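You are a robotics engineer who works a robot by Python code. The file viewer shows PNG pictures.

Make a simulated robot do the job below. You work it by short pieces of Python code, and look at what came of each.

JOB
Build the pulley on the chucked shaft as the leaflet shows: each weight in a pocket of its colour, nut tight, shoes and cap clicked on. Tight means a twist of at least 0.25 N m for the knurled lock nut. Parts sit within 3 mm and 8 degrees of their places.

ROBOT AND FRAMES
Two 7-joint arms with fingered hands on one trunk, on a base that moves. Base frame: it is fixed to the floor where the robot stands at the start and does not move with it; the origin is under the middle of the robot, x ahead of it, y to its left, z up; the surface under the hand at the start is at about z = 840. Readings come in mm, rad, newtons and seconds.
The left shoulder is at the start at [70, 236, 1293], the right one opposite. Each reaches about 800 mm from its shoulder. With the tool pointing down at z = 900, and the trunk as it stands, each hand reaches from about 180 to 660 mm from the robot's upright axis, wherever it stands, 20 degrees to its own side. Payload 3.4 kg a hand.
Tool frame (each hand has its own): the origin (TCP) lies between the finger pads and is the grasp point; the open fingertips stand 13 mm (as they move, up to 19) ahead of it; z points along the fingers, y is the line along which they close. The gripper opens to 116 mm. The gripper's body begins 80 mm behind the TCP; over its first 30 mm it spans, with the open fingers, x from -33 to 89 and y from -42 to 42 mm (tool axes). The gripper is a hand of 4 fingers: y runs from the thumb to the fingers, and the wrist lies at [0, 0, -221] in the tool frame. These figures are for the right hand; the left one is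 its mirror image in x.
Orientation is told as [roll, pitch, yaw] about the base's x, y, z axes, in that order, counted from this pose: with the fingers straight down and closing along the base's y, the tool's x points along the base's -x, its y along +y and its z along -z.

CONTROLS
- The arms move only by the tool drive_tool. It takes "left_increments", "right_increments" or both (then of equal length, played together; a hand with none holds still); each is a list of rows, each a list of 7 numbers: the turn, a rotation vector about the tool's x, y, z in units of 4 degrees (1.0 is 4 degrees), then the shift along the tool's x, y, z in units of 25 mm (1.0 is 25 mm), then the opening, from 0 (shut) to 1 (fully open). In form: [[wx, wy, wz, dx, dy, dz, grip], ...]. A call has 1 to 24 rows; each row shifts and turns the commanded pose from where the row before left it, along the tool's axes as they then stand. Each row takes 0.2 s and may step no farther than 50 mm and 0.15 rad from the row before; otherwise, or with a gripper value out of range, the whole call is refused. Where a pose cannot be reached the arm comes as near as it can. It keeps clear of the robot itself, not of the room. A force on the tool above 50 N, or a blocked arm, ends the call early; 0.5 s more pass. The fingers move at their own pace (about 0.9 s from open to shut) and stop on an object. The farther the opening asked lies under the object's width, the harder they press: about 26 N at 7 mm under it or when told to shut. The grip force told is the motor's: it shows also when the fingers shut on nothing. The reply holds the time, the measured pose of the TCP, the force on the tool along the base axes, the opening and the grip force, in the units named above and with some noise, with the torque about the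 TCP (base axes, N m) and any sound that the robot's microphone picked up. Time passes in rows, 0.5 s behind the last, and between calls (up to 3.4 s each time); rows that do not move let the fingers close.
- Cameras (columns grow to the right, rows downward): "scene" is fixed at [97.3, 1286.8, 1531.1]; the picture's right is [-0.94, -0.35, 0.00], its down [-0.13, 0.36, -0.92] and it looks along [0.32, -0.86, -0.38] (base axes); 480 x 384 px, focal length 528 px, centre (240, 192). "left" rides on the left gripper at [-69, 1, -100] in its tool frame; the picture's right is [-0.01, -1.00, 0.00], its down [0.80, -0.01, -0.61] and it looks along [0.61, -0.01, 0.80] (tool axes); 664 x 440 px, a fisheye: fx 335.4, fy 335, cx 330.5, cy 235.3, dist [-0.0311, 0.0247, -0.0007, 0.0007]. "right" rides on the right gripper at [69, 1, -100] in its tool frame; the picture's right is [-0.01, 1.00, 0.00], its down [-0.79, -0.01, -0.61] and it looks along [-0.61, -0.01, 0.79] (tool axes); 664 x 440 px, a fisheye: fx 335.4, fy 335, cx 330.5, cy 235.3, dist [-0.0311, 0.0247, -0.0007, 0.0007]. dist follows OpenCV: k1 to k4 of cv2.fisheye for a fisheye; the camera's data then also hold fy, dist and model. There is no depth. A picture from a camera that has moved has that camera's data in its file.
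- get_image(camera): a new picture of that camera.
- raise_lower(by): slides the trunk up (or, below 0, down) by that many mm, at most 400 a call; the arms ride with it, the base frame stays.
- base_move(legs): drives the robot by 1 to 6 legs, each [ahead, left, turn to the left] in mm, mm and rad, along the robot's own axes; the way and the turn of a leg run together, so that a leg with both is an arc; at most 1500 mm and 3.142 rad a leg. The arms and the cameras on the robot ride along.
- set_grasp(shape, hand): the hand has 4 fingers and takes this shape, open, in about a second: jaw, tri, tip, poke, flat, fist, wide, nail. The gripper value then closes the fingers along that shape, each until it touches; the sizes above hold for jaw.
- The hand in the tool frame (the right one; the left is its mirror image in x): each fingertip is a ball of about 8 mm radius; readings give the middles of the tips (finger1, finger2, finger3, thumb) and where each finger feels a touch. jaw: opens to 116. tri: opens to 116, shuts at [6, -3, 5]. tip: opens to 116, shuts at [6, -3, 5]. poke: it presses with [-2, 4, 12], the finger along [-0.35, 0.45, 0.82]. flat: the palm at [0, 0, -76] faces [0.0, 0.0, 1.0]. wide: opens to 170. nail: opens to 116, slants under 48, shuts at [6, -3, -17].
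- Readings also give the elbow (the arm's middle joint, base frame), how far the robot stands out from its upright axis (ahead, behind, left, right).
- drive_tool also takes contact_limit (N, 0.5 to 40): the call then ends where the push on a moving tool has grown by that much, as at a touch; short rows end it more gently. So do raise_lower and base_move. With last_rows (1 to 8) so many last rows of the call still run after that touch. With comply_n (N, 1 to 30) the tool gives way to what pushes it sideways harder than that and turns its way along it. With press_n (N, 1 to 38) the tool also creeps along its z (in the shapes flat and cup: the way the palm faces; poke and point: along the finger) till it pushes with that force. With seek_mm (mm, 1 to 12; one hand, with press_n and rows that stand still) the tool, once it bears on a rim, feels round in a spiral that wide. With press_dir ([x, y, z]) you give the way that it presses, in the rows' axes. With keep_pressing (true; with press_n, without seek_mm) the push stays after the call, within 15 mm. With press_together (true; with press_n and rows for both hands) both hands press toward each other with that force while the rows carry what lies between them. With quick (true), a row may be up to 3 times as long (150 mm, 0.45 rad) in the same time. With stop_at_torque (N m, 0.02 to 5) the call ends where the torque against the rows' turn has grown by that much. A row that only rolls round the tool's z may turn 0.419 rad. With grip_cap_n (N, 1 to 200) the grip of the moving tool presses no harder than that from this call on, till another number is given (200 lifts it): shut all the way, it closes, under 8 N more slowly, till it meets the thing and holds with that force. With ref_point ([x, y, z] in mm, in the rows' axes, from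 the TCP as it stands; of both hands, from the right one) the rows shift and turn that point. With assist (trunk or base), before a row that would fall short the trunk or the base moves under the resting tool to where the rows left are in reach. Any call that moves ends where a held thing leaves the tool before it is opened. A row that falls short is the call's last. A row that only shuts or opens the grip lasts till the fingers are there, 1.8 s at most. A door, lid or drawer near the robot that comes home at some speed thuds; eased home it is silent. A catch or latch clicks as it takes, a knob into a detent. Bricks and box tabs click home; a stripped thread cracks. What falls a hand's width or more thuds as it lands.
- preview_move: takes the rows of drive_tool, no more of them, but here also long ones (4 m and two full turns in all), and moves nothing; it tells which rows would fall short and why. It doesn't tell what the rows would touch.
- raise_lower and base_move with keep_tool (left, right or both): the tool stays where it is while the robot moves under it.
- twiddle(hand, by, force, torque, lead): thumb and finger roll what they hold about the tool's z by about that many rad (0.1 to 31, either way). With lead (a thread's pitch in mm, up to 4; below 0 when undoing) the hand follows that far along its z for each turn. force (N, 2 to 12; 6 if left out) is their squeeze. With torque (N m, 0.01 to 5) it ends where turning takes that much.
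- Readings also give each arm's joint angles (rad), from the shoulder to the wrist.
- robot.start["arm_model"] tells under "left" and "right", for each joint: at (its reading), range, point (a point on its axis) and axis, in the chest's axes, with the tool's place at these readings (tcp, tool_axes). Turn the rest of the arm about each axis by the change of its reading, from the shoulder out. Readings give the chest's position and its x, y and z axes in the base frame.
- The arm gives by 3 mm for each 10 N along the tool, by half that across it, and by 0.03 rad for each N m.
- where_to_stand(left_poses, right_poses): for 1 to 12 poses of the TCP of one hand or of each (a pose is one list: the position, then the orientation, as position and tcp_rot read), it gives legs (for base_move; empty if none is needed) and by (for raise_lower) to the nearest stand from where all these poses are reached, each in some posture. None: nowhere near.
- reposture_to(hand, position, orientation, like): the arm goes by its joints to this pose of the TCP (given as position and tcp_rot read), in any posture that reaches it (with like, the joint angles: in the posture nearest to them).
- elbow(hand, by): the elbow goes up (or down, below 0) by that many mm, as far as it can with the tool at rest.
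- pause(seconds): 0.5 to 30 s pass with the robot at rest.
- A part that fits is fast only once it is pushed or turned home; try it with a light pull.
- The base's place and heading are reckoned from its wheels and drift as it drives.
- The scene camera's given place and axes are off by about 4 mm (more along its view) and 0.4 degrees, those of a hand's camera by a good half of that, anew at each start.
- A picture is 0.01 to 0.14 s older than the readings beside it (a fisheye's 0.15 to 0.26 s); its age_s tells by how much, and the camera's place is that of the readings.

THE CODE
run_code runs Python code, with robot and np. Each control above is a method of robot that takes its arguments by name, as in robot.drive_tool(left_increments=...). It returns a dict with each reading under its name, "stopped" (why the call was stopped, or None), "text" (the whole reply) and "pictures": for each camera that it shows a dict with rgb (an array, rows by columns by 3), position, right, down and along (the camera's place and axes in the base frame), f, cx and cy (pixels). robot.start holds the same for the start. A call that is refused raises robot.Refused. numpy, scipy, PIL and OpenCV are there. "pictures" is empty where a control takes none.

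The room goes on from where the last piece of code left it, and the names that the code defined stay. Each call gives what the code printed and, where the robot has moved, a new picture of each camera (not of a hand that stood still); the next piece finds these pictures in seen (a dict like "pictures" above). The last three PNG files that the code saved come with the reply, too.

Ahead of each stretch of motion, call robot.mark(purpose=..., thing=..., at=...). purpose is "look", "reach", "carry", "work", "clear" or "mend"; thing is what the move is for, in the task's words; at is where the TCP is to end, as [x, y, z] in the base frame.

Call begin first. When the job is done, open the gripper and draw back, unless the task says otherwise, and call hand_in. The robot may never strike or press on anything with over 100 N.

Request:
begin()

```text
The code runs in /workdir/runs/start0.
clock: 0.0
left_position: [342.5, 228.1, 1320.7]
left_tcp_rot: [0.0, 0.0, -0.001]
left_wrist_force: [0.4, 0.3, 0.7]
left_moment: [-0.01, 0.0, 0.0]
left_width: 115.8
left_grasp_force: 0.1
left_shape: jaw
left_fingertips: [[-19.3, 66.5, 4.8], [19.4, 66.2, 4.6], [19.6, -65.7, 5.3], [-18.7, -66.6, 5.3]]
left_joint angles: [-0.061, 2.356, 0.654, 1.969, -0.644, 1.648, -0.833]
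left_elbow: [103.8, 418.8, 1498.5]
right_position: [471.9, -171.4, 1328.3]
right_tcp_rot: [0.001, 0.0, -0.001]
right_wrist_force: [0.5, 0.1, 0.5]
right_moment: [0.0, -0.01, 0.0]
right_width: 115.6
right_grasp_force: 0.1
right_shape: jaw
right_fingertips: [[18.9, 66.1, 5.2], [-18.3, 66.1, 5.4], [-19.4, -65.5, 5.5], [19.2, -65.8, 4.7]]
right_joint angles: [2.072, 0.599, -1.463, 1.398, 1.943, -2.011, -0.663]
right_elbow: [280.4, -366.3, 1410.7]
trunk travel left (down, up): [-800.0, 140.0]
robot x, y, heading: [0.5, -1.8, 0.002]
stands out: [522.0, 263.0, 495.0, 435.0]
chest position: [3.0, 0.4, 1293.5]
chest axes: [[1.0, 0.0, -0.0023], [0.0, 1.0, -0.0002], [0.0023, 0.0002, 1.0]]
at 0 s; pictures: scene, right, left
```

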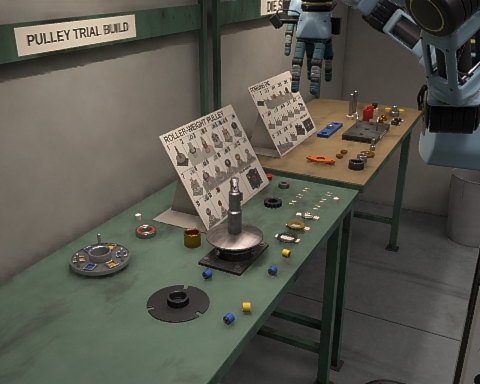

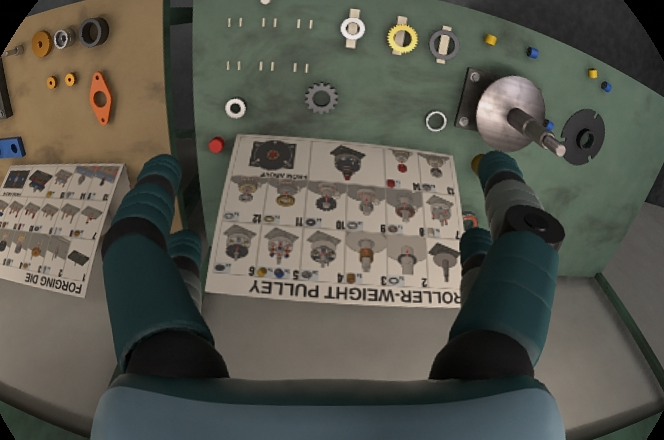

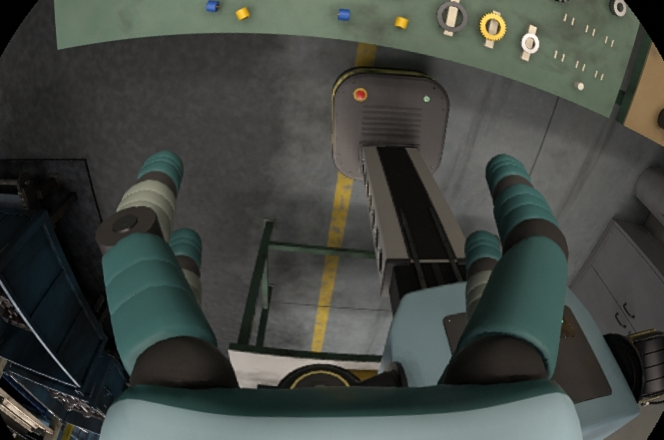

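```python
import cv2, os, json
from PIL import Image
st=robot.start
print(st.keys())
for k,v in st['pictures'].items():
    print(k,{a:(b if a!='rgb' else b.shape) for a,b in v.items()})
print(st['arm_model'])
def save(img,name,box=None,s=3,rot=False):
    if box is not None:
        x0,y0,x1,y1=box
        img=img[y0:y1,x0:x1]
    im=cv2.resize(img,None,fx=s,fy=s,interpolation=cv2.INTER_CUBIC)
    if rot: im=im[::-1,::-1]
    Image.fromarray(np.ascontiguousarray(im)).save(name)
P0=st['pictures']
save(P0['right']['rgb'],'leaf.png',(195,125,475,315),5,rot=True)
save(P0['scene']['rgb'],'sc.png',(50,90,370,340),4)
save(P0['right']['rgb'],'parts.png',(190,0,640,180),3)
```

```text
dict_keys(['stopped', 'text', 'clock', 'left_position', 'left_tcp_rot', 'left_wrist_force', 'left_moment', 'left_width', 'left_grasp_force', 'left_shape', 'left_fingertips', 'left_joint angles', 'left_elbow', 'right_position', 'right_tcp_rot', 'right_wrist_force', 'right_moment', 'right_width', 'right_grasp_force', 'right_shape', 'right_fingertips', 'right_joint angles', 'right_elbow', 'trunk travel left (down, up)', 'robot x, y, heading', 'stands out', 'chest position', 'chest axes', 'pictures', 'arm_model'])
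scene {'position': array([  97.3, 1286.8, 1531.1]), 'right': array([-0.9369, -0.3496,  0.    ]), 'down': array([-0.1344,  0.3602, -0.9231]), 'along': array([ 0.3228, -0.8649, -0.3845]), 'f': 527.5, 'cx': 240.0, 'cy': 192.0, 'age_s': 0.06, 'rgb': (384, 480, 3)}
right {'position': array([ 401.3, -168.1, 1428.6]), 'right': array([0.0101, 1.    , 0.0011]), 'down': array([ 0.7951, -0.0087,  0.6064]), 'along': array([ 0.6064, -0.0052, -0.7952]), 'f': 335.4, 'cx': 330.5, 'cy': 235.3, 'fy': 335.0, 'dist': array([-0.0311,  0.0247, -0.0007,  0.0007]), 'model': 'fisheye', 'age_s': 0.226, 'rgb': (440, 664, 3)}
left {'position': array([ 412.1,  229. , 1421.6]), 'right': array([ 8.7e-03, -1.0e+00, -3.0e-04]), 'down': array([-0.7934, -0.0071,  0.6086]), 'along': array([-0.6085, -0.0051, -0.7935]), 'f': 335.4, 'cx': 330.5, 'cy': 235.3, 'fy': 335.0, 'dist': array([-0.0311,  0.0247, -0.0007,  0.0007]), 'model': 'fisheye', 'age_s': 0.228, 'rgb': (440, 664, 3)}
{'left': {'at': [-0.06161, 2.3555, 0.65415, 1.96943, -0.64403, 1.64724, -0.8327], 'range': [[-1.15192, 2.96706], [-0.40143, 2.56563], [-2.56563, 2.56563], [0.03491, 2.51327], [-2.86234, 2.86234], [-2.00713, 2.00713], [-3.00197, 3.00197]], 'point': [[67.0, 168.9, 0.3], [67.0, 235.8, 0.3], [70.5, 293.8, 58.2], [102.0, 416.9, 204.2], [183.8, 365.7, 234.8], [335.9, 227.2, 251.0], [336.1, 227.2, 196.0]], 'axis': [[0.0, -1.0, -0.0002], [0.9982, 0.0, -0.0593], [-0.0419, -0.7075, -0.7055], [0.5741, 0.5609, -0.5965], [-0.7373, 0.671, -0.0787], [0.6729, 0.7397, 0.0026], [-0.0035, -0.0003, 1.0]], 'slides': [False, False, False, False, False, False, False], 'tcp': [336.7, 227.3, 29.6], 'tool_axes': [[-1.0, 0.0, -0.0035], [0.0, 1.0, 0.0003], [0.0035, 0.0003, -1.0]]}, 'right': {'at': [2.07205, 0.59882, -1.46259, 1.39766, 1.94255, -2.01062, -0.66392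], 'range': [[-1.15192, 2.96706], [-0.40143, 2.56563], [-2.56563, 2.56563], [0.03491, 2.51327], [-2.86234, 2.86234], [-2.00713, 2.00713], [-3.00197, 3.00197]], 'point': [[67.0, -169.5, 0.2], [67.0, -236.4, 0.2], [126.4, -282.7, 32.9], [277.5, -367.1, 119.6], [349.8, -317.9, 170.7], [464.7, -171.0, 259.1], [464.9, -171.0, 204.1]], 'axis': [[0.0, -1.0, -0.0002], [0.4826, 0.0002, -0.8759], [0.7235, -0.5638, 0.3985], [-0.5331, -0.0894, 0.8413], [0.5568, 0.7116, 0.4284], [0.7871, -0.6168, 0.0015], [0.003, 0.0014, -1.0]], 'slides': [False, False, False, False, False, False, False], 'tcp': [465.4, -170.7, 37.7], 'tool_axes': [[-1.0, 0.0007, -0.003], [0.0007, 1.0, 0.0014], [0.003, 0.0014, -1.0]]}}
at 0 s; pictures: leaf.png, sc.png, parts.png
```

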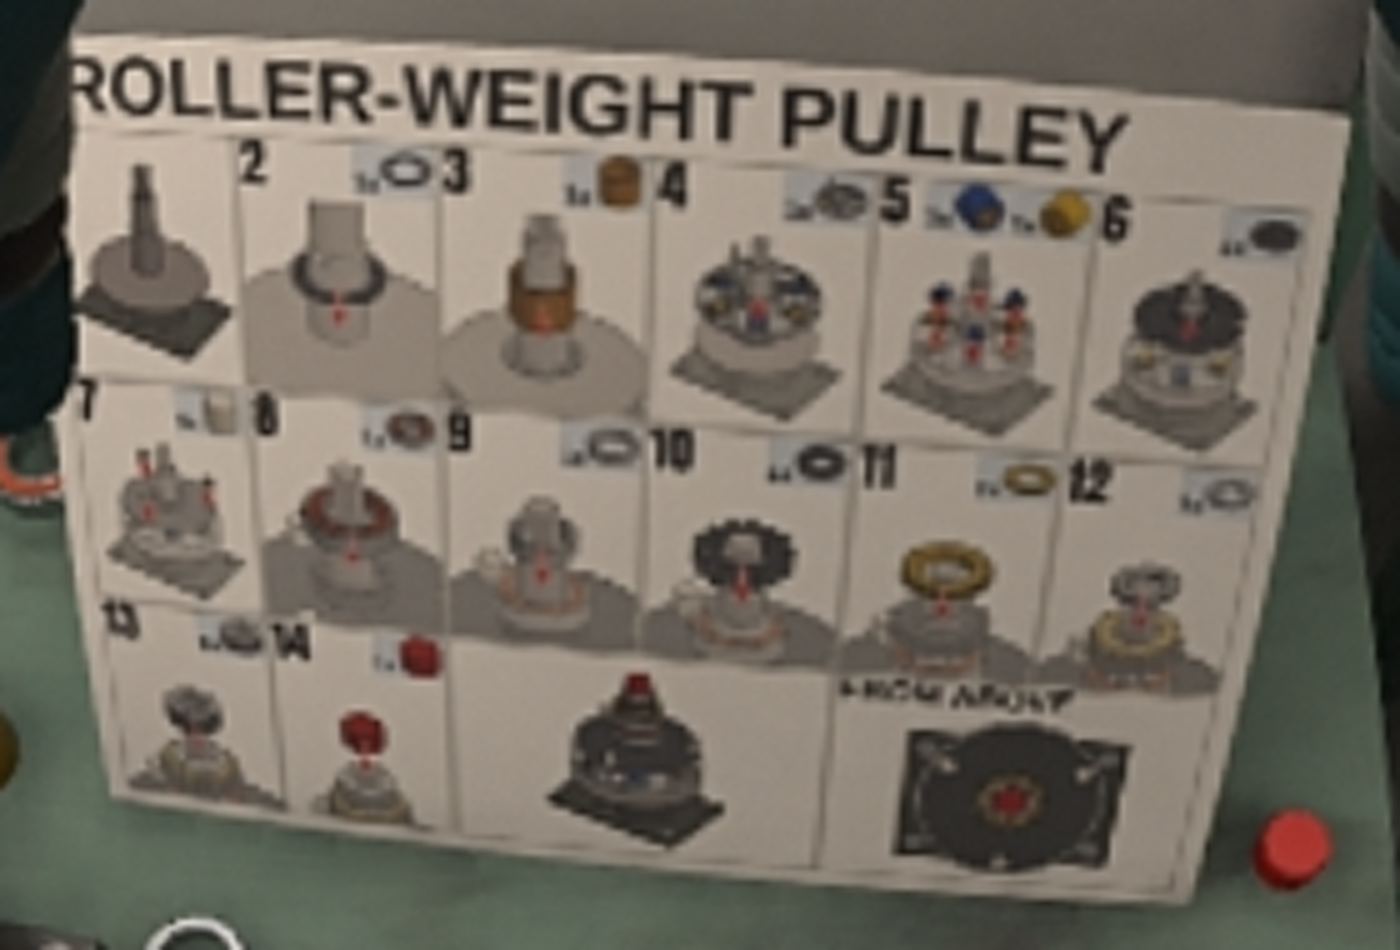

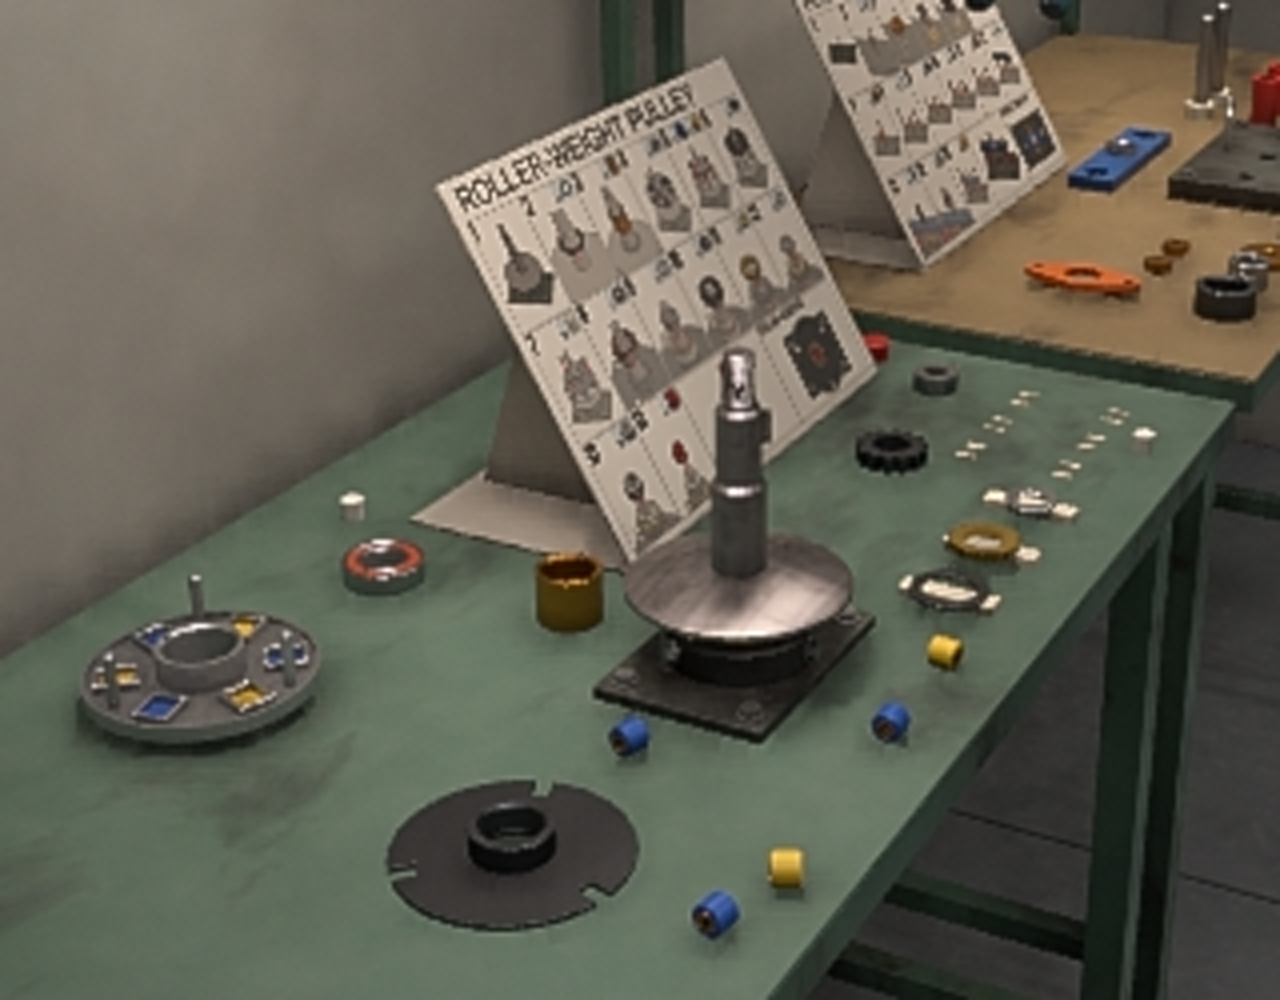

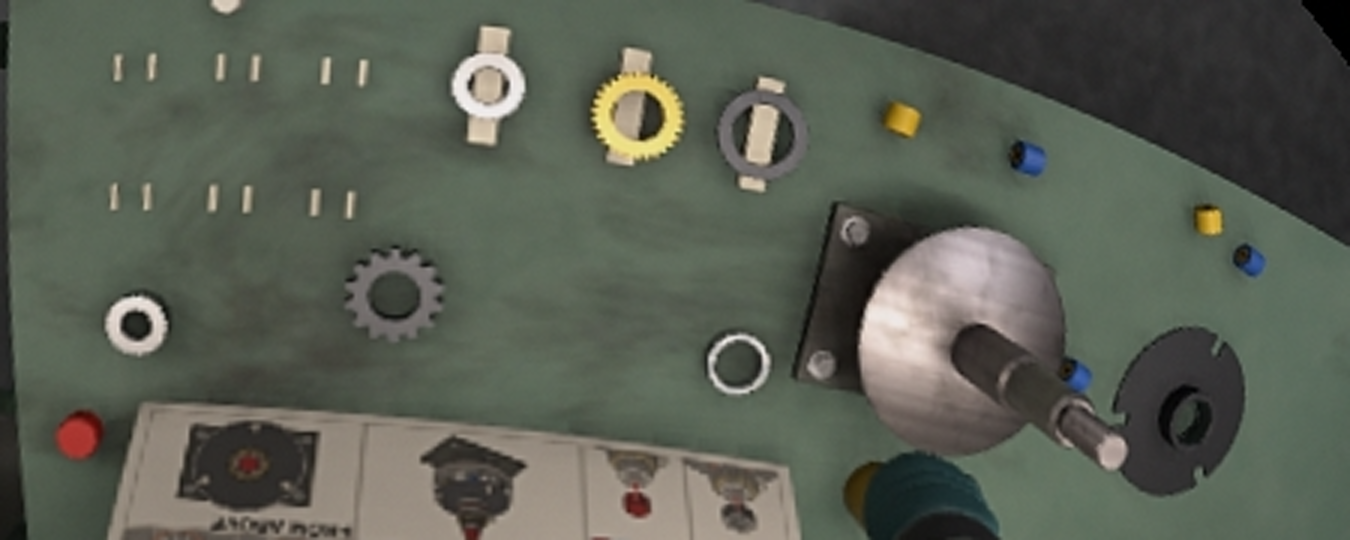

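```python
def grab(cam,n=8):
    ims=[];
    for i in range(n):
        r=robot.get_image(camera=cam)
        p=r['pictures'][cam]
        ims.append(p['rgb'].astype(np.float32))
    p=dict(p); p['rgb']=np.clip(np.mean(ims,0),0,255).astype(np.uint8); p['f32']=np.mean(ims,0)
    return p
def Rc(p): return np.array([p['right'],p['down'],p['along']],float)
def proj(p,X):
    X=np.asarray(X,float); q=(X-p['position'])@Rc(p).T
    if p.get('model')=='fisheye':
        r=np.hypot(q[...,0],q[...,1]); th=np.arctan2(r,q[...,2]); k=p['dist']
        td=th*(1+k[0]*th**2+k[1]*th**4+k[2]*th**6+k[3]*th**8)
        s=td/np.maximum(r,1e-9)
        return np.stack([p['cx']+p['f']*s*q[...,0],p['cy']+p['fy']*s*q[...,1]],-1)
    return np.stack([p['cx']+p['f']*q[...,0]/q[...,2],p['cy']+p['f']*q[...,1]/q[...,2]],-1)
def ray(p,u,v):
    if p.get('model')=='fisheye':
        x=(u-p['cx'])/p['f']; y=(v-p['cy'])/p['fy']; td=np.hypot(x,y); k=p['dist']; th=td
        for i in range(20):
            f=th*(1+k[0]*th**2+k[1]*th**4+k[2]*th**6+k[3]*th**8)-td
            df=1+3*k[0]*th**2+5*k[1]*th**4+7*k[2]*th**6+9*k[3]*th**8
            th-=f/df
        d=np.array([np.sin(th)*x/max(td,1e-9),np.sin(th)*y/max(td,1e-9),np.cos(th)])
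    else:
        d=np.array([(u-p['cx'])/p['f'],(v-p['cy'])/p['f'],1.])
    d=d@Rc(p); return d/np.linalg.norm(d)
def onz(p,u,v,z):
    d=ray(p,u,v); t=(z-p['position'][2])/d[2]; return p['position']+t*d
def tri(*obs):
    A=np.zeros((3,3));b=np.zeros(3);L=[]
    for p,u,v in obs:
        d=ray(p,u,v); M=np.eye(3)-np.outer(d,d); A+=M; b+=M@p['position'];L.append((M,p['position']))
    X=np.linalg.solve(A,b)
    return X,[round(float(np.linalg.norm(M@(X-c))),2) for M,c in L]
def ortho(p,x0,x1,y0,y1,z,s=2,name=None,grid=50,gamma=1.0):
    # up = +x , left = +y
    xs=np.arange(x1,x0,-1/s); ys=np.arange(y1,y0,-1/s)
    X,Y=np.meshgrid(xs,ys,indexing='ij')
    uv=proj(p,np.stack([X,Y,np.full_like(X,z)],-1)).astype(np.float32)
    src=p.get('f32',p['rgb']).astype(np.float32)
    im=cv2.remap(src,uv[...,0],uv[...,1],cv2.INTER_CUBIC)
    im=(255*(np.clip(im,0,255)/255)**gamma).astype(np.uint8)
    if grid:
        for gx in range(int(np.ceil(x0/grid))*grid,int(x1)+1,grid):
            r=int(round((x1-gx)*s)); cv2.line(im,(0,r),(12,r),(255,255,0),1); cv2.putText(im,str(gx),(14,r+4),0,0.4,(255,255,0),1)
            for gy in range(int(np.ceil(y0/grid))*grid,int(y1)+1,grid):
                c=int(round((y1-gy)*s)); cv2.drawMarker(im,(c,r),(0,255,255),cv2.MARKER_CROSS,5,1)
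        for gy in range(int(np.ceil(y0/grid))*grid,int(y1)+1,grid):
            c=int(round((y1-gy)*s)); cv2.putText(im,str(gy),(c-12,12),0,0.4,(255,255,0),1)
    if name: Image.fromarray(im).save(name)
    return im
S0=grab('scene',12);R0=grab('right',12);L0=grab('left',12)
ortho(R0,250,750,-400,400,840,2,'oR.png');
ortho(S0,250,850,-400,600,840,1.6,'oS.png');
save(R0['rgb'],'leaf.png',(195,125,475,315),5,rot=True)
print(S0['position'],R0['position'],L0['position'])
```

```text
[  97.3 1286.8 1531.1] [ 401.3 -168.1 1428.6] [ 412.1  229.  1421.6]
at 0 s; pictures: oR.png, oS.png, leaf.png
```

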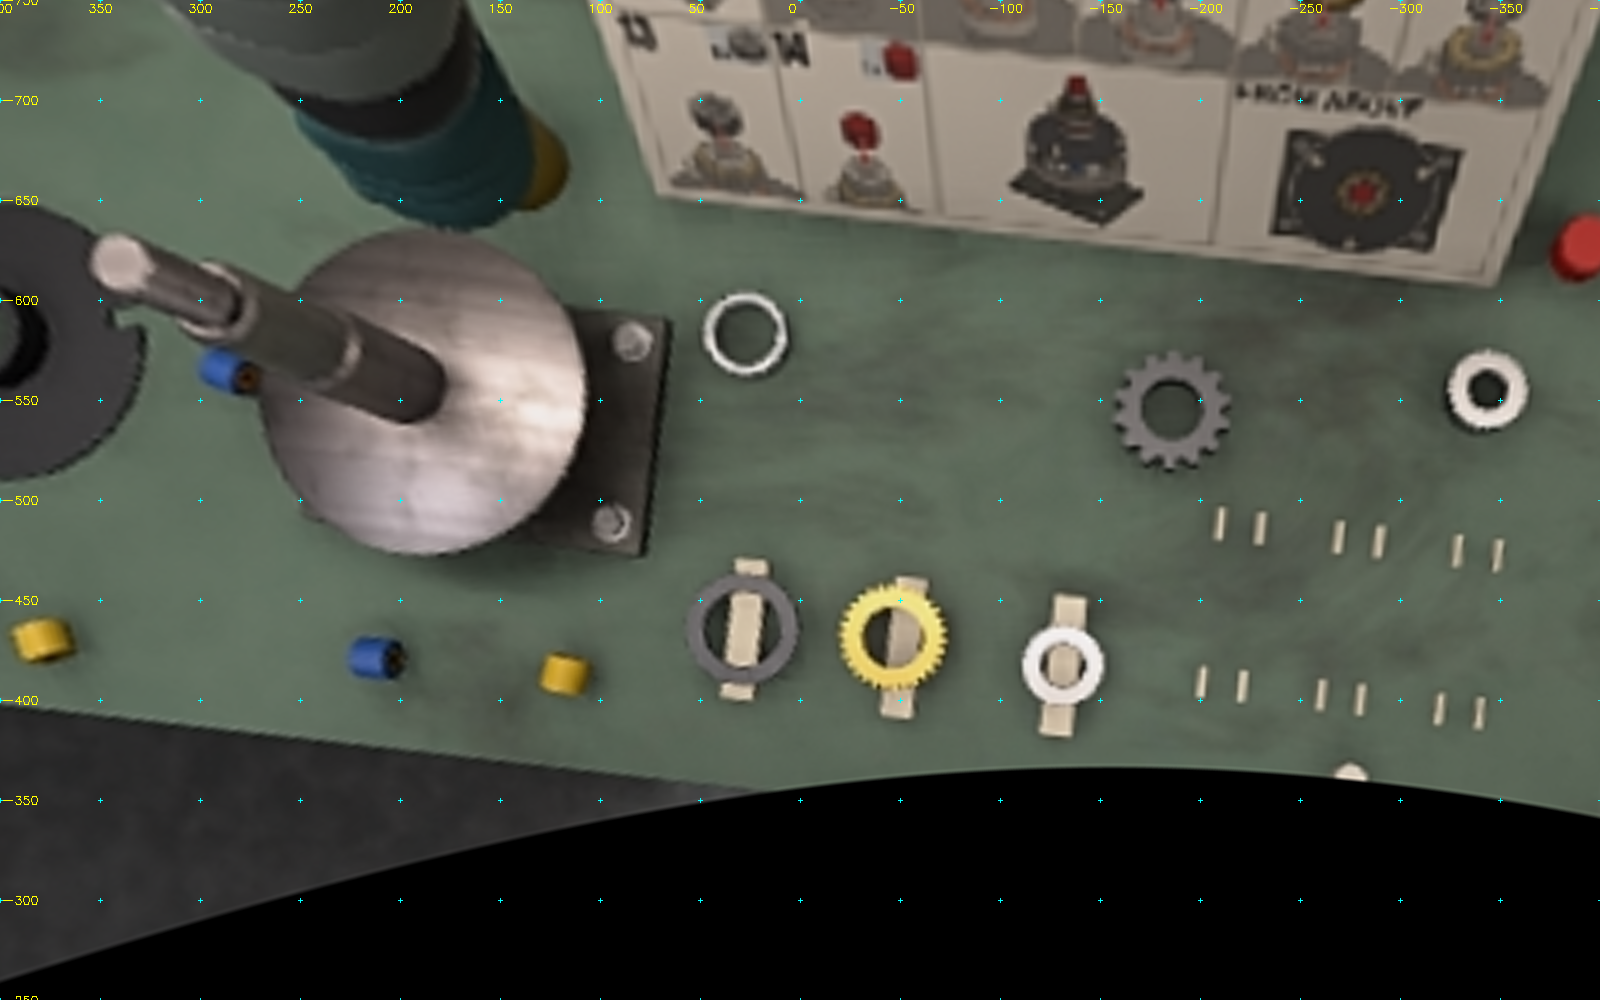

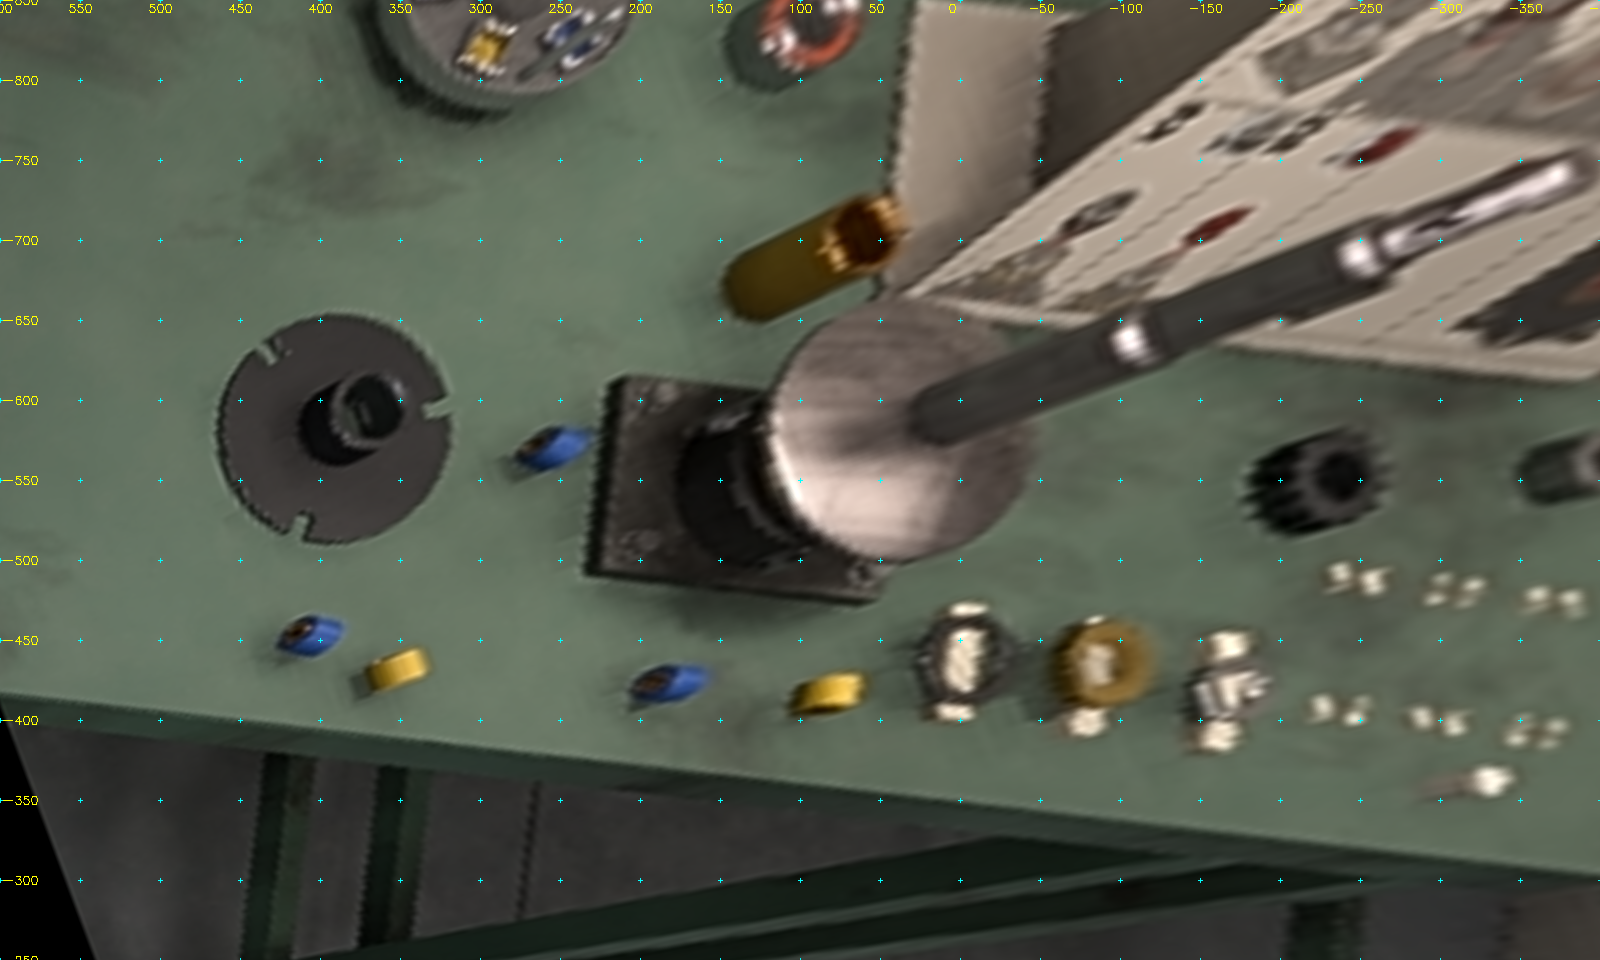

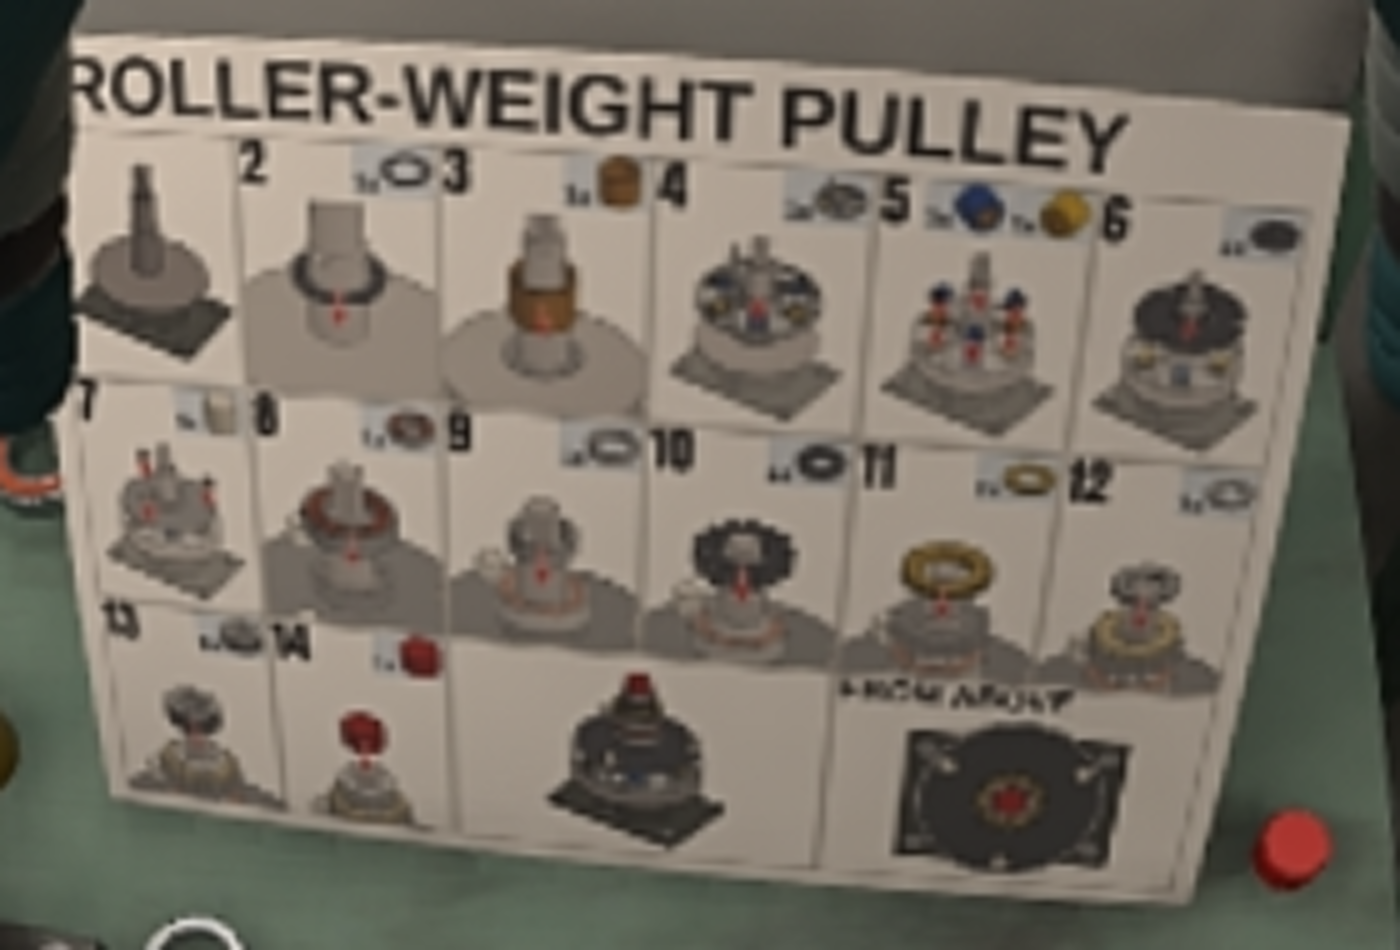

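```python
save(R0['rgb'],'r_all.png',(330,0,664,320),4)
save(L0['rgb'],'l_top.png',(150,0,664,130),3)
save(S0['rgb'],'s_all.png',(0,140,300,384),5)
```

```text
at 0 s; pictures: r_all.png, l_top.png, s_all.png
```

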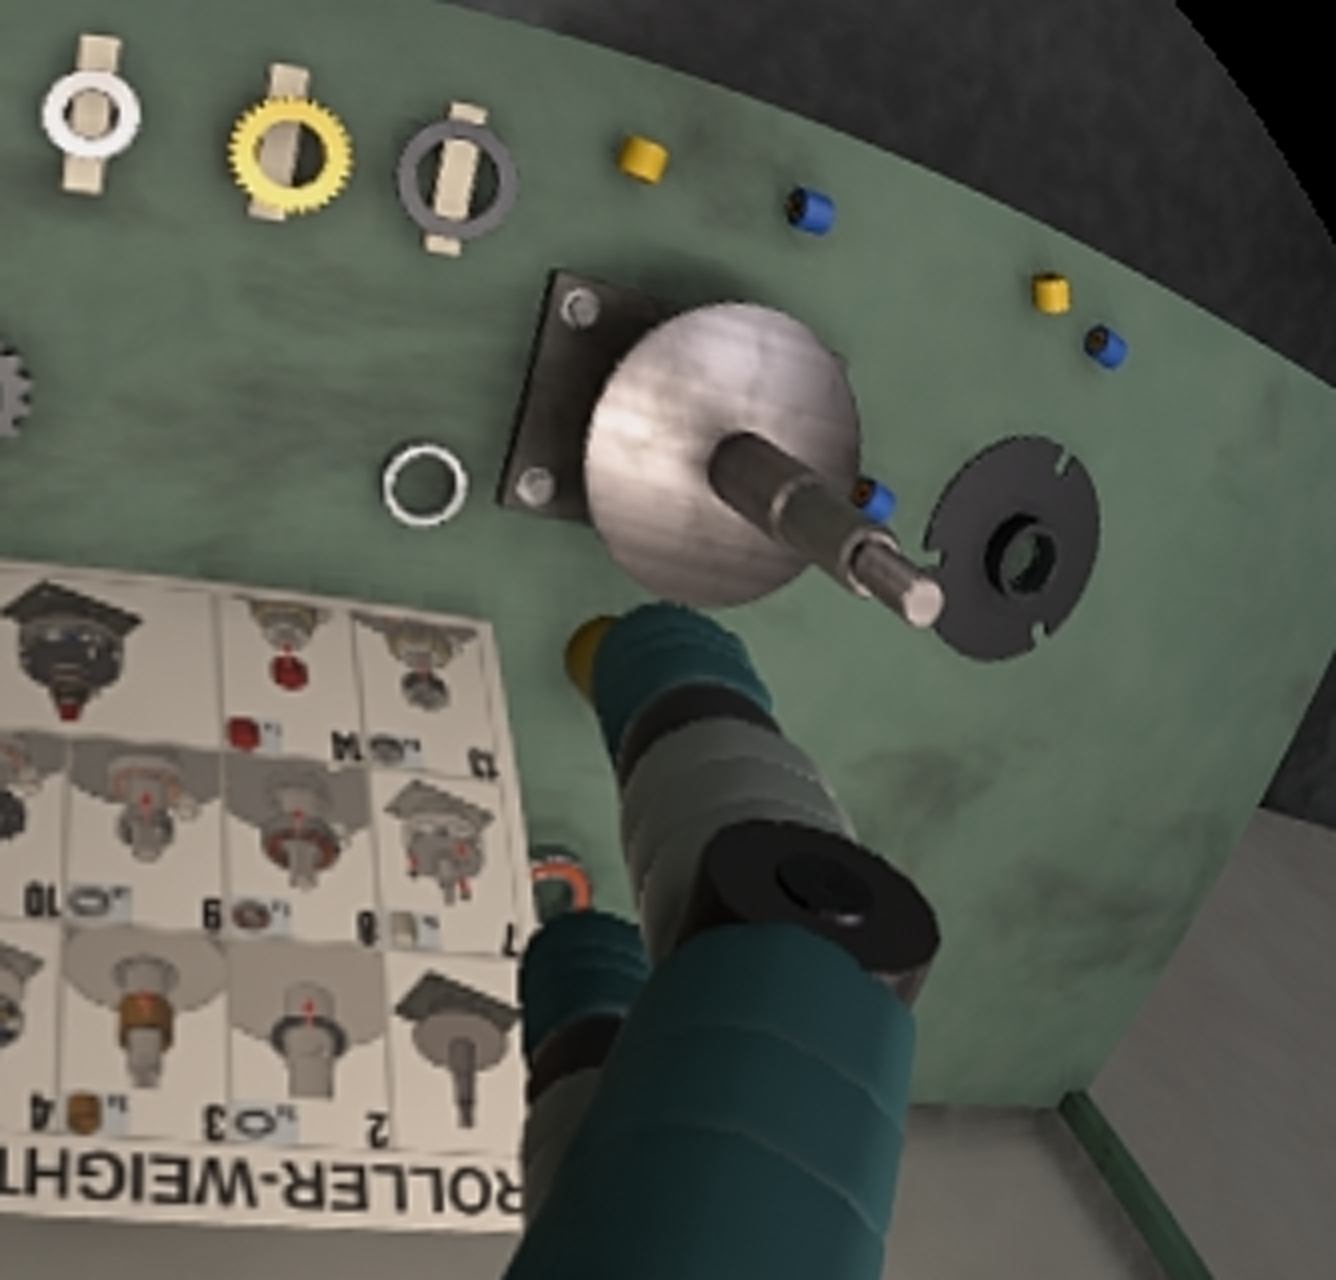

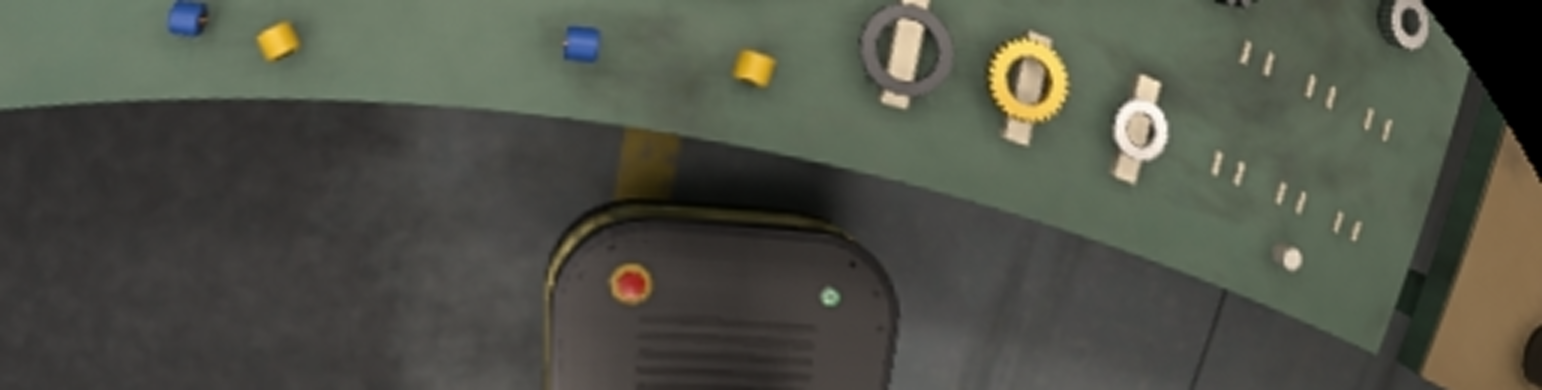

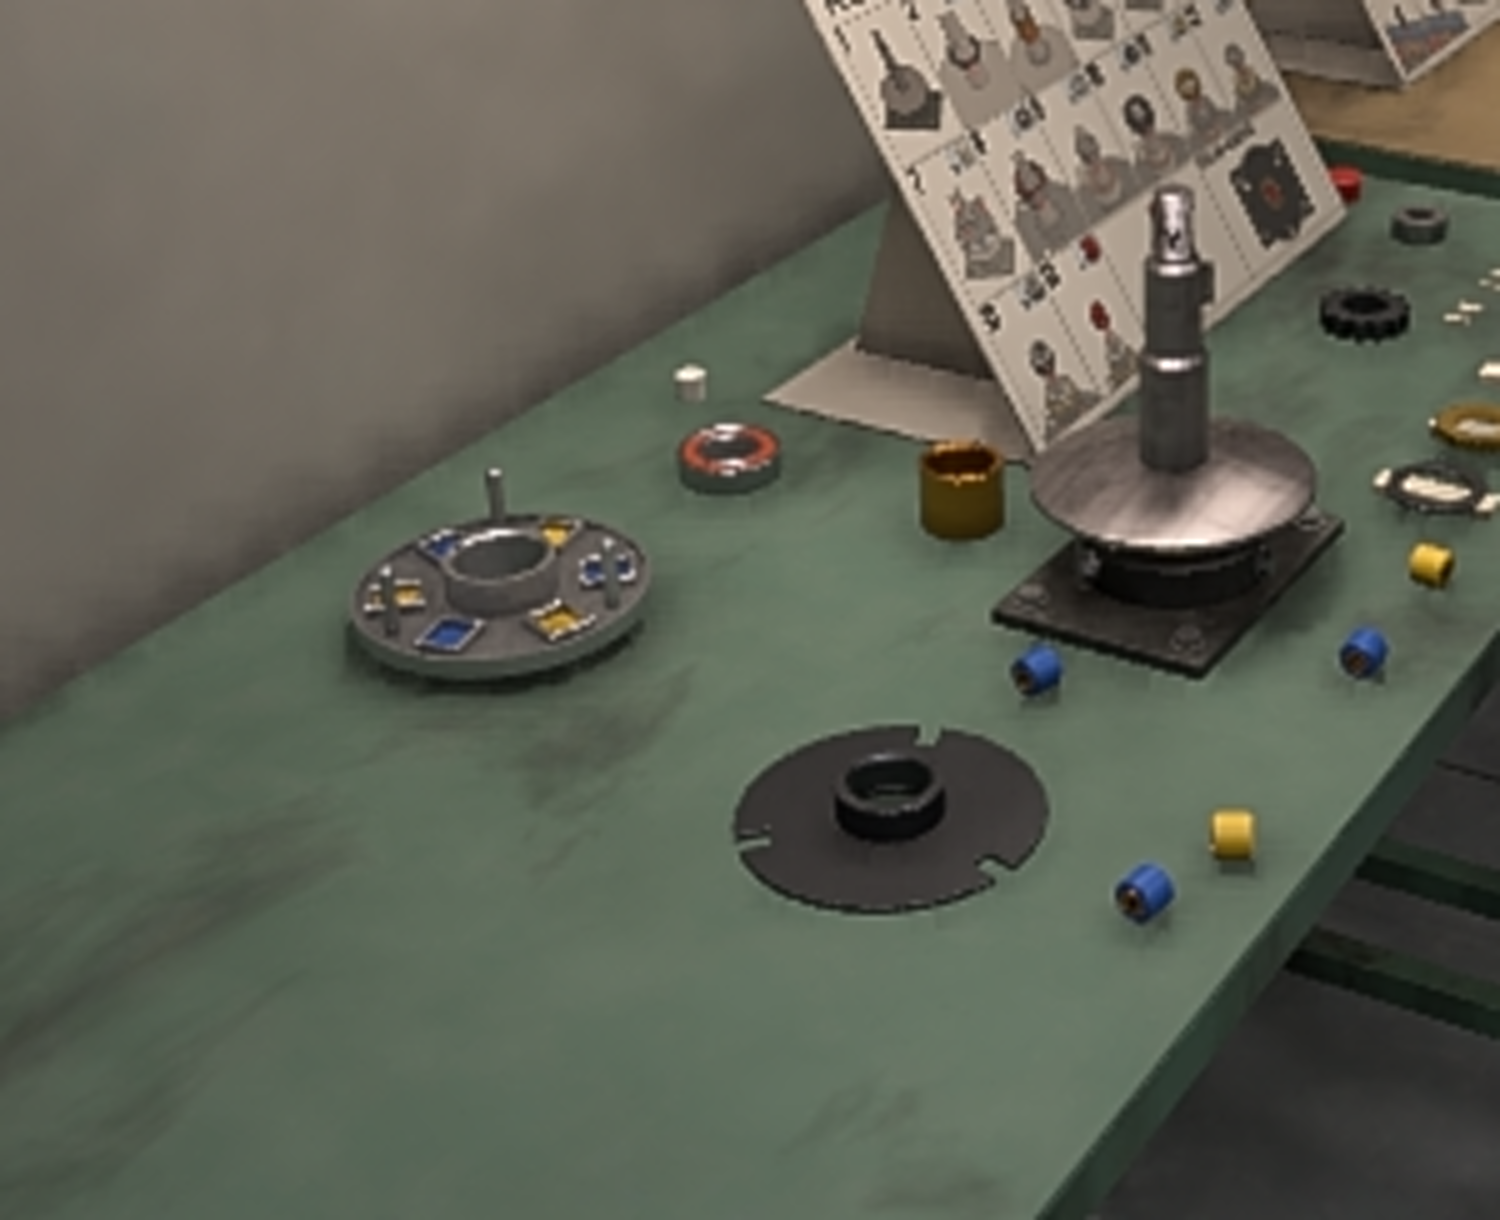

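```python
def zoom(p,cx,cy,hw=20,hh=None,s=12,name=None,pts=None,gamma=1.0,step=5):
    hh=hh or hw
    x0,y0=int(cx-hw),int(cy-hh)
    src=p.get('f32',p['rgb']).astype(np.float32)
    W,H=int(2*hw*s),int(2*hh*s)
    mx,my=np.meshgrid((np.arange(W)/s+x0).astype(np.float32),(np.arange(H)/s+y0).astype(np.float32))
    im=cv2.remap(src,mx,my,cv2.INTER_CUBIC)
    im=(255*(np.clip(im,0,255)/255)**gamma).astype(np.uint8)
    for u in range((x0//step+1)*step,x0+int(2*hw),step):
        cv2.line(im,(int((u-x0)*s),0),(int((u-x0)*s),6),(255,255,0),1)
        if u%(2*step)==0: cv2.putText(im,str(u),(int((u-x0)*s)-12,18),0,0.4,(255,255,0),1)
    for v in range((y0//step+1)*step,y0+int(2*hh),step):
        cv2.line(im,(0,int((v-y0)*s)),(6,int((v-y0)*s)),(255,255,0),1)
        if v%(2*step)==0: cv2.putText(im,str(v),(8,int((v-y0)*s)+4),0,0.4,(255,255,0),1)
    if pts is not None:
        for (u,v) in np.asarray(pts).reshape(-1,2):
            cv2.circle(im,(int(round((u-x0)*s)),int(round((v-y0)*s))),1,(255,0,255),-1)
    if name: Image.fromarray(im).save(name)
    return im
zoom(S0,235,225,45,55,10,'z1.png',gamma=0.7);
zoom(R0,515,120,65,55,10,'z2.png',gamma=0.7);
def blob(p,u,v,r,fn):
    im=p.get('f32',p['rgb']).astype(float)
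    y,x=np.mgrid[0:im.shape[0],0:im.shape[1]]
    m=((x-u)**2+(y-v)**2<r*r)*np.clip(fn(im),0,None)
    return (m*x).sum()/m.sum(),(m*y).sum()/m.sum()
yel=lambda im:np.clip((im[...,0]-im[...,2]-25)/40,0,1)
blu=lambda im:np.clip((im[...,2]-im[...,0]-15)/20,0,1)
W={'y1':(yel,(491,40),(401,23),(286,253)),'b1':(blu,(533,53),(344,15),(273,270)),'y2':(yel,(593,73),(243,13),(246,307)),'b2':(blu,(606,87),(212,6),(229,318))}
for k,(f,a,b,c) in W.items():
    a=blob(R0,*a,10,f);b=blob(L0,*b,10,f);c=blob(S0,*c,10,f)
    X,e=tri((R0,*a),(L0,*b));print(k,X.round(1),e,'scene resid',(proj(S0,X)-c).round(1))
```

```text
y1 [412.1 114.4 847.7] [0.63, 0.63] scene resid [-1.6  3.8]
b1 [420.  208.2 851.4] [0.99, 0.99] scene resid [-2.8  3.1]
y2 [429.  373.8 846.4] [1.11, 1.11] scene resid [-2.3  3.6]
b2 [449.5 425.6 850.1] [0.93, 0.93] scene resid [-3.3  3. ]
at 0 s; pictures: z1.png, z2.png
```

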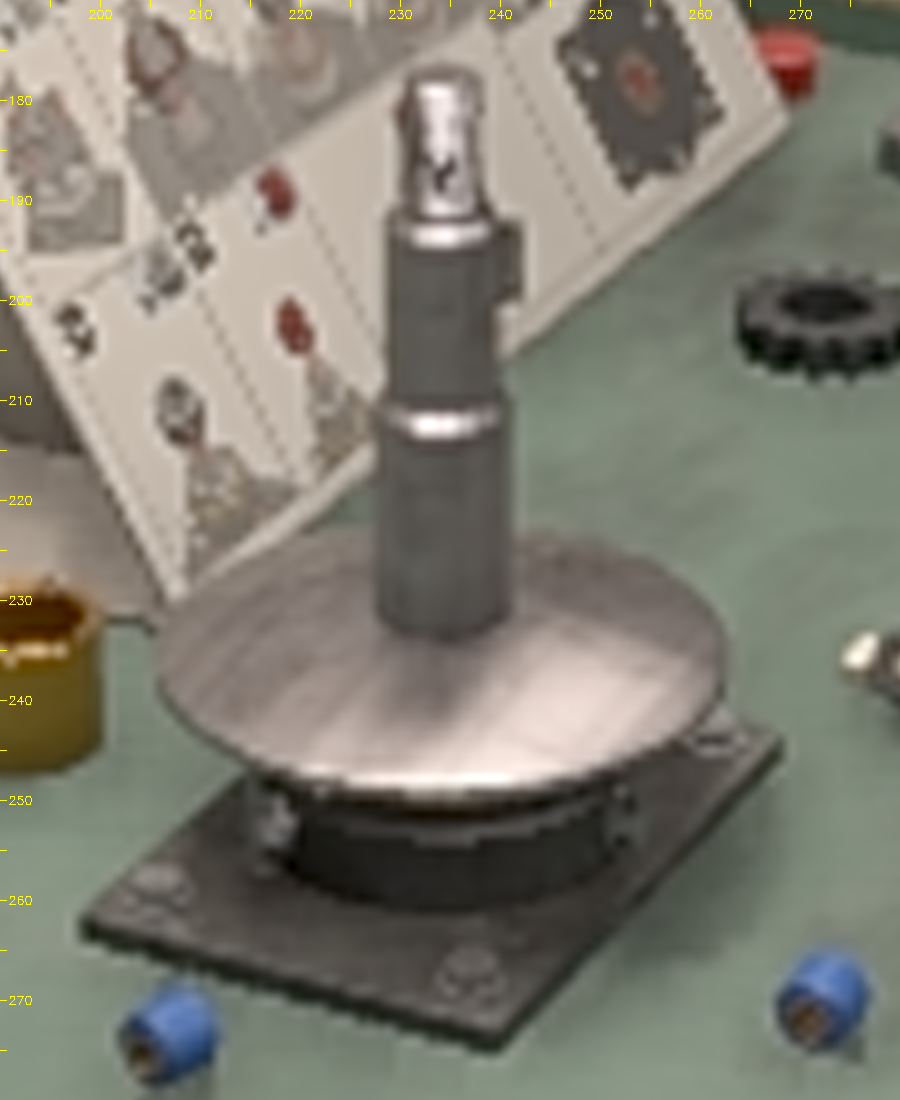

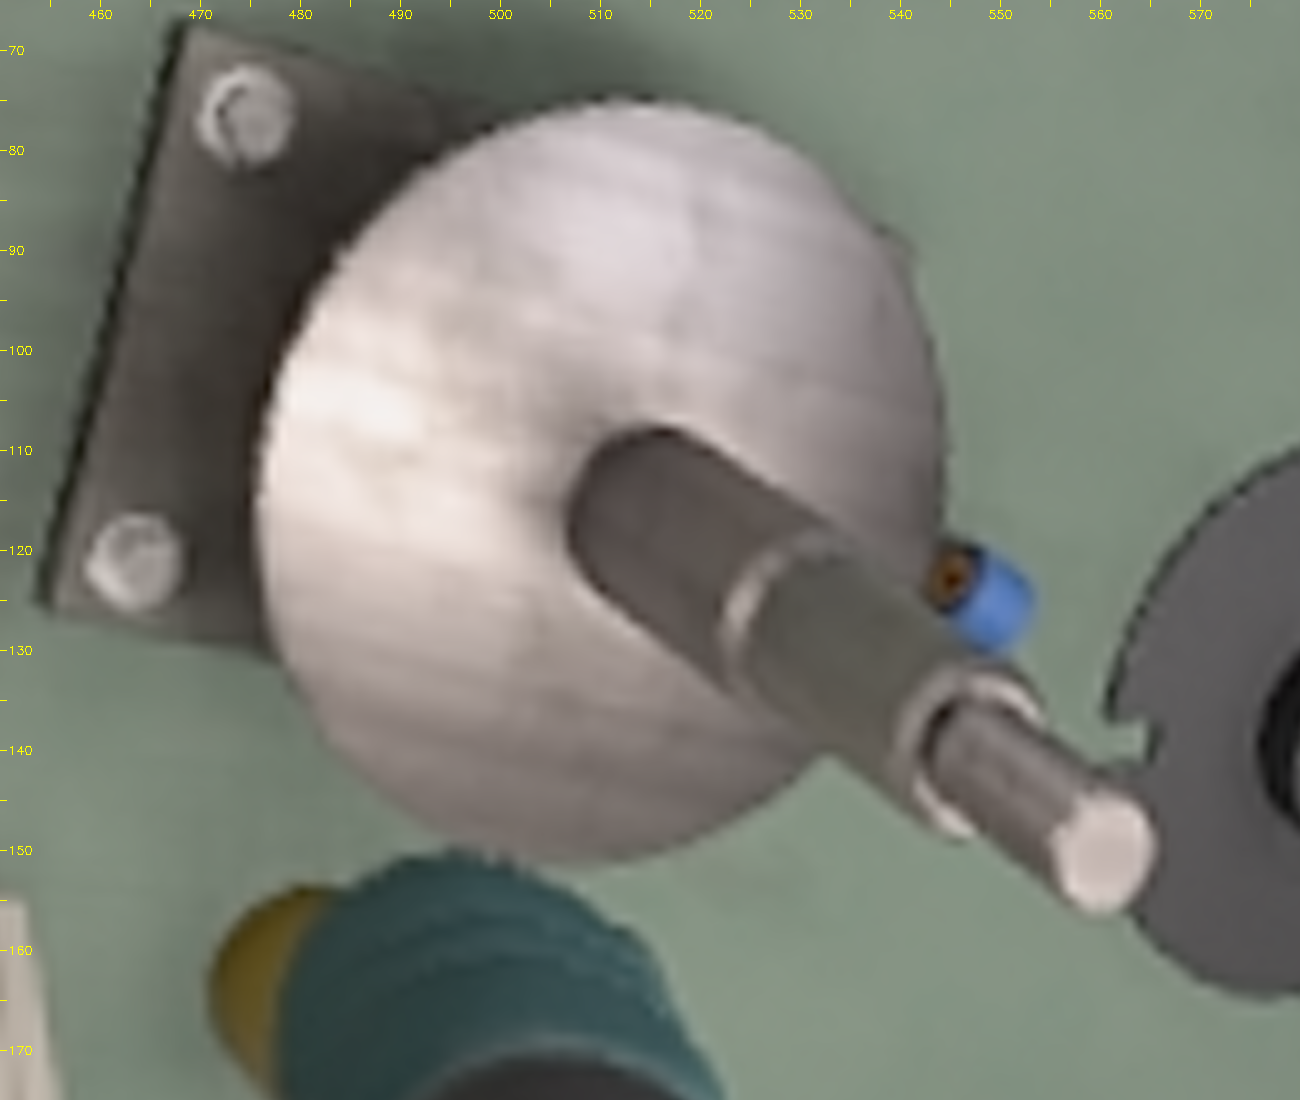

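```python
def fixS(p):
    p=dict(p); p['cx']=240+2.5; p['cy']=192-3.4; return p
S0c=fixS(S0)
for n,a,b in [('top',(560.3,150),(234,177.7)),('step2',(547.5,140.5),(234.2,191.5)),('step1',(531,128),(234.2,210.5)),('base',(515,116.5),(234.3,231)),('rim',(510.5,113),(234.3,236)),
              ('boltA',(475,76.5),(261,243.5)),('plate',(585,139.5),(178,295.5))]:
    X,e=tri((R0,*a),(S0c,*b));print(n,X.round(1),e)
for n,u,v,z in [('sheave hub',100,250.5,875),('bearing',146,229.5,855),('shoe',138,215,856),('bush',192.5,232,880),('shoeF',336,199,856)]:
    print(n,onz(S0c,u,v,z).round(1))
zoom(S0,100,255,40,28,16,'z1.png',gamma=0.7);
zoom(S0,180,300,40,28,16,'z2.png',gamma=0.7);
zoom(R0,330,65,135,60,6,'z3.png',gamma=0.7);
```

```text
top [ 540.7  155.7 1053.7] [1.31, 1.31]
step2 [ 540.9  155.9 1017. ] [0.68, 0.68]
step1 [540.9 156.1 964.7] [0.94, 0.94]
base [540.8 156.3 906.4] [1.02, 1.02]
rim [540.4 155.  891. ] [2.0, 2.0]
boltA [488.6  92.3 847.3] [1.25, 1.25]
plate [582.3 396.8 851.4] [2.26, 2.26]
sheave hub [843.  317.4 875. ]
bearing [814.5 140.9 855. ]
shoe [883.7  67.9 856. ]
bush [663.7 152.5 880. ]
shoeF [ 355.6 -255.1  856. ]
at 0 s; pictures: z1.png, z2.png, z3.png
```

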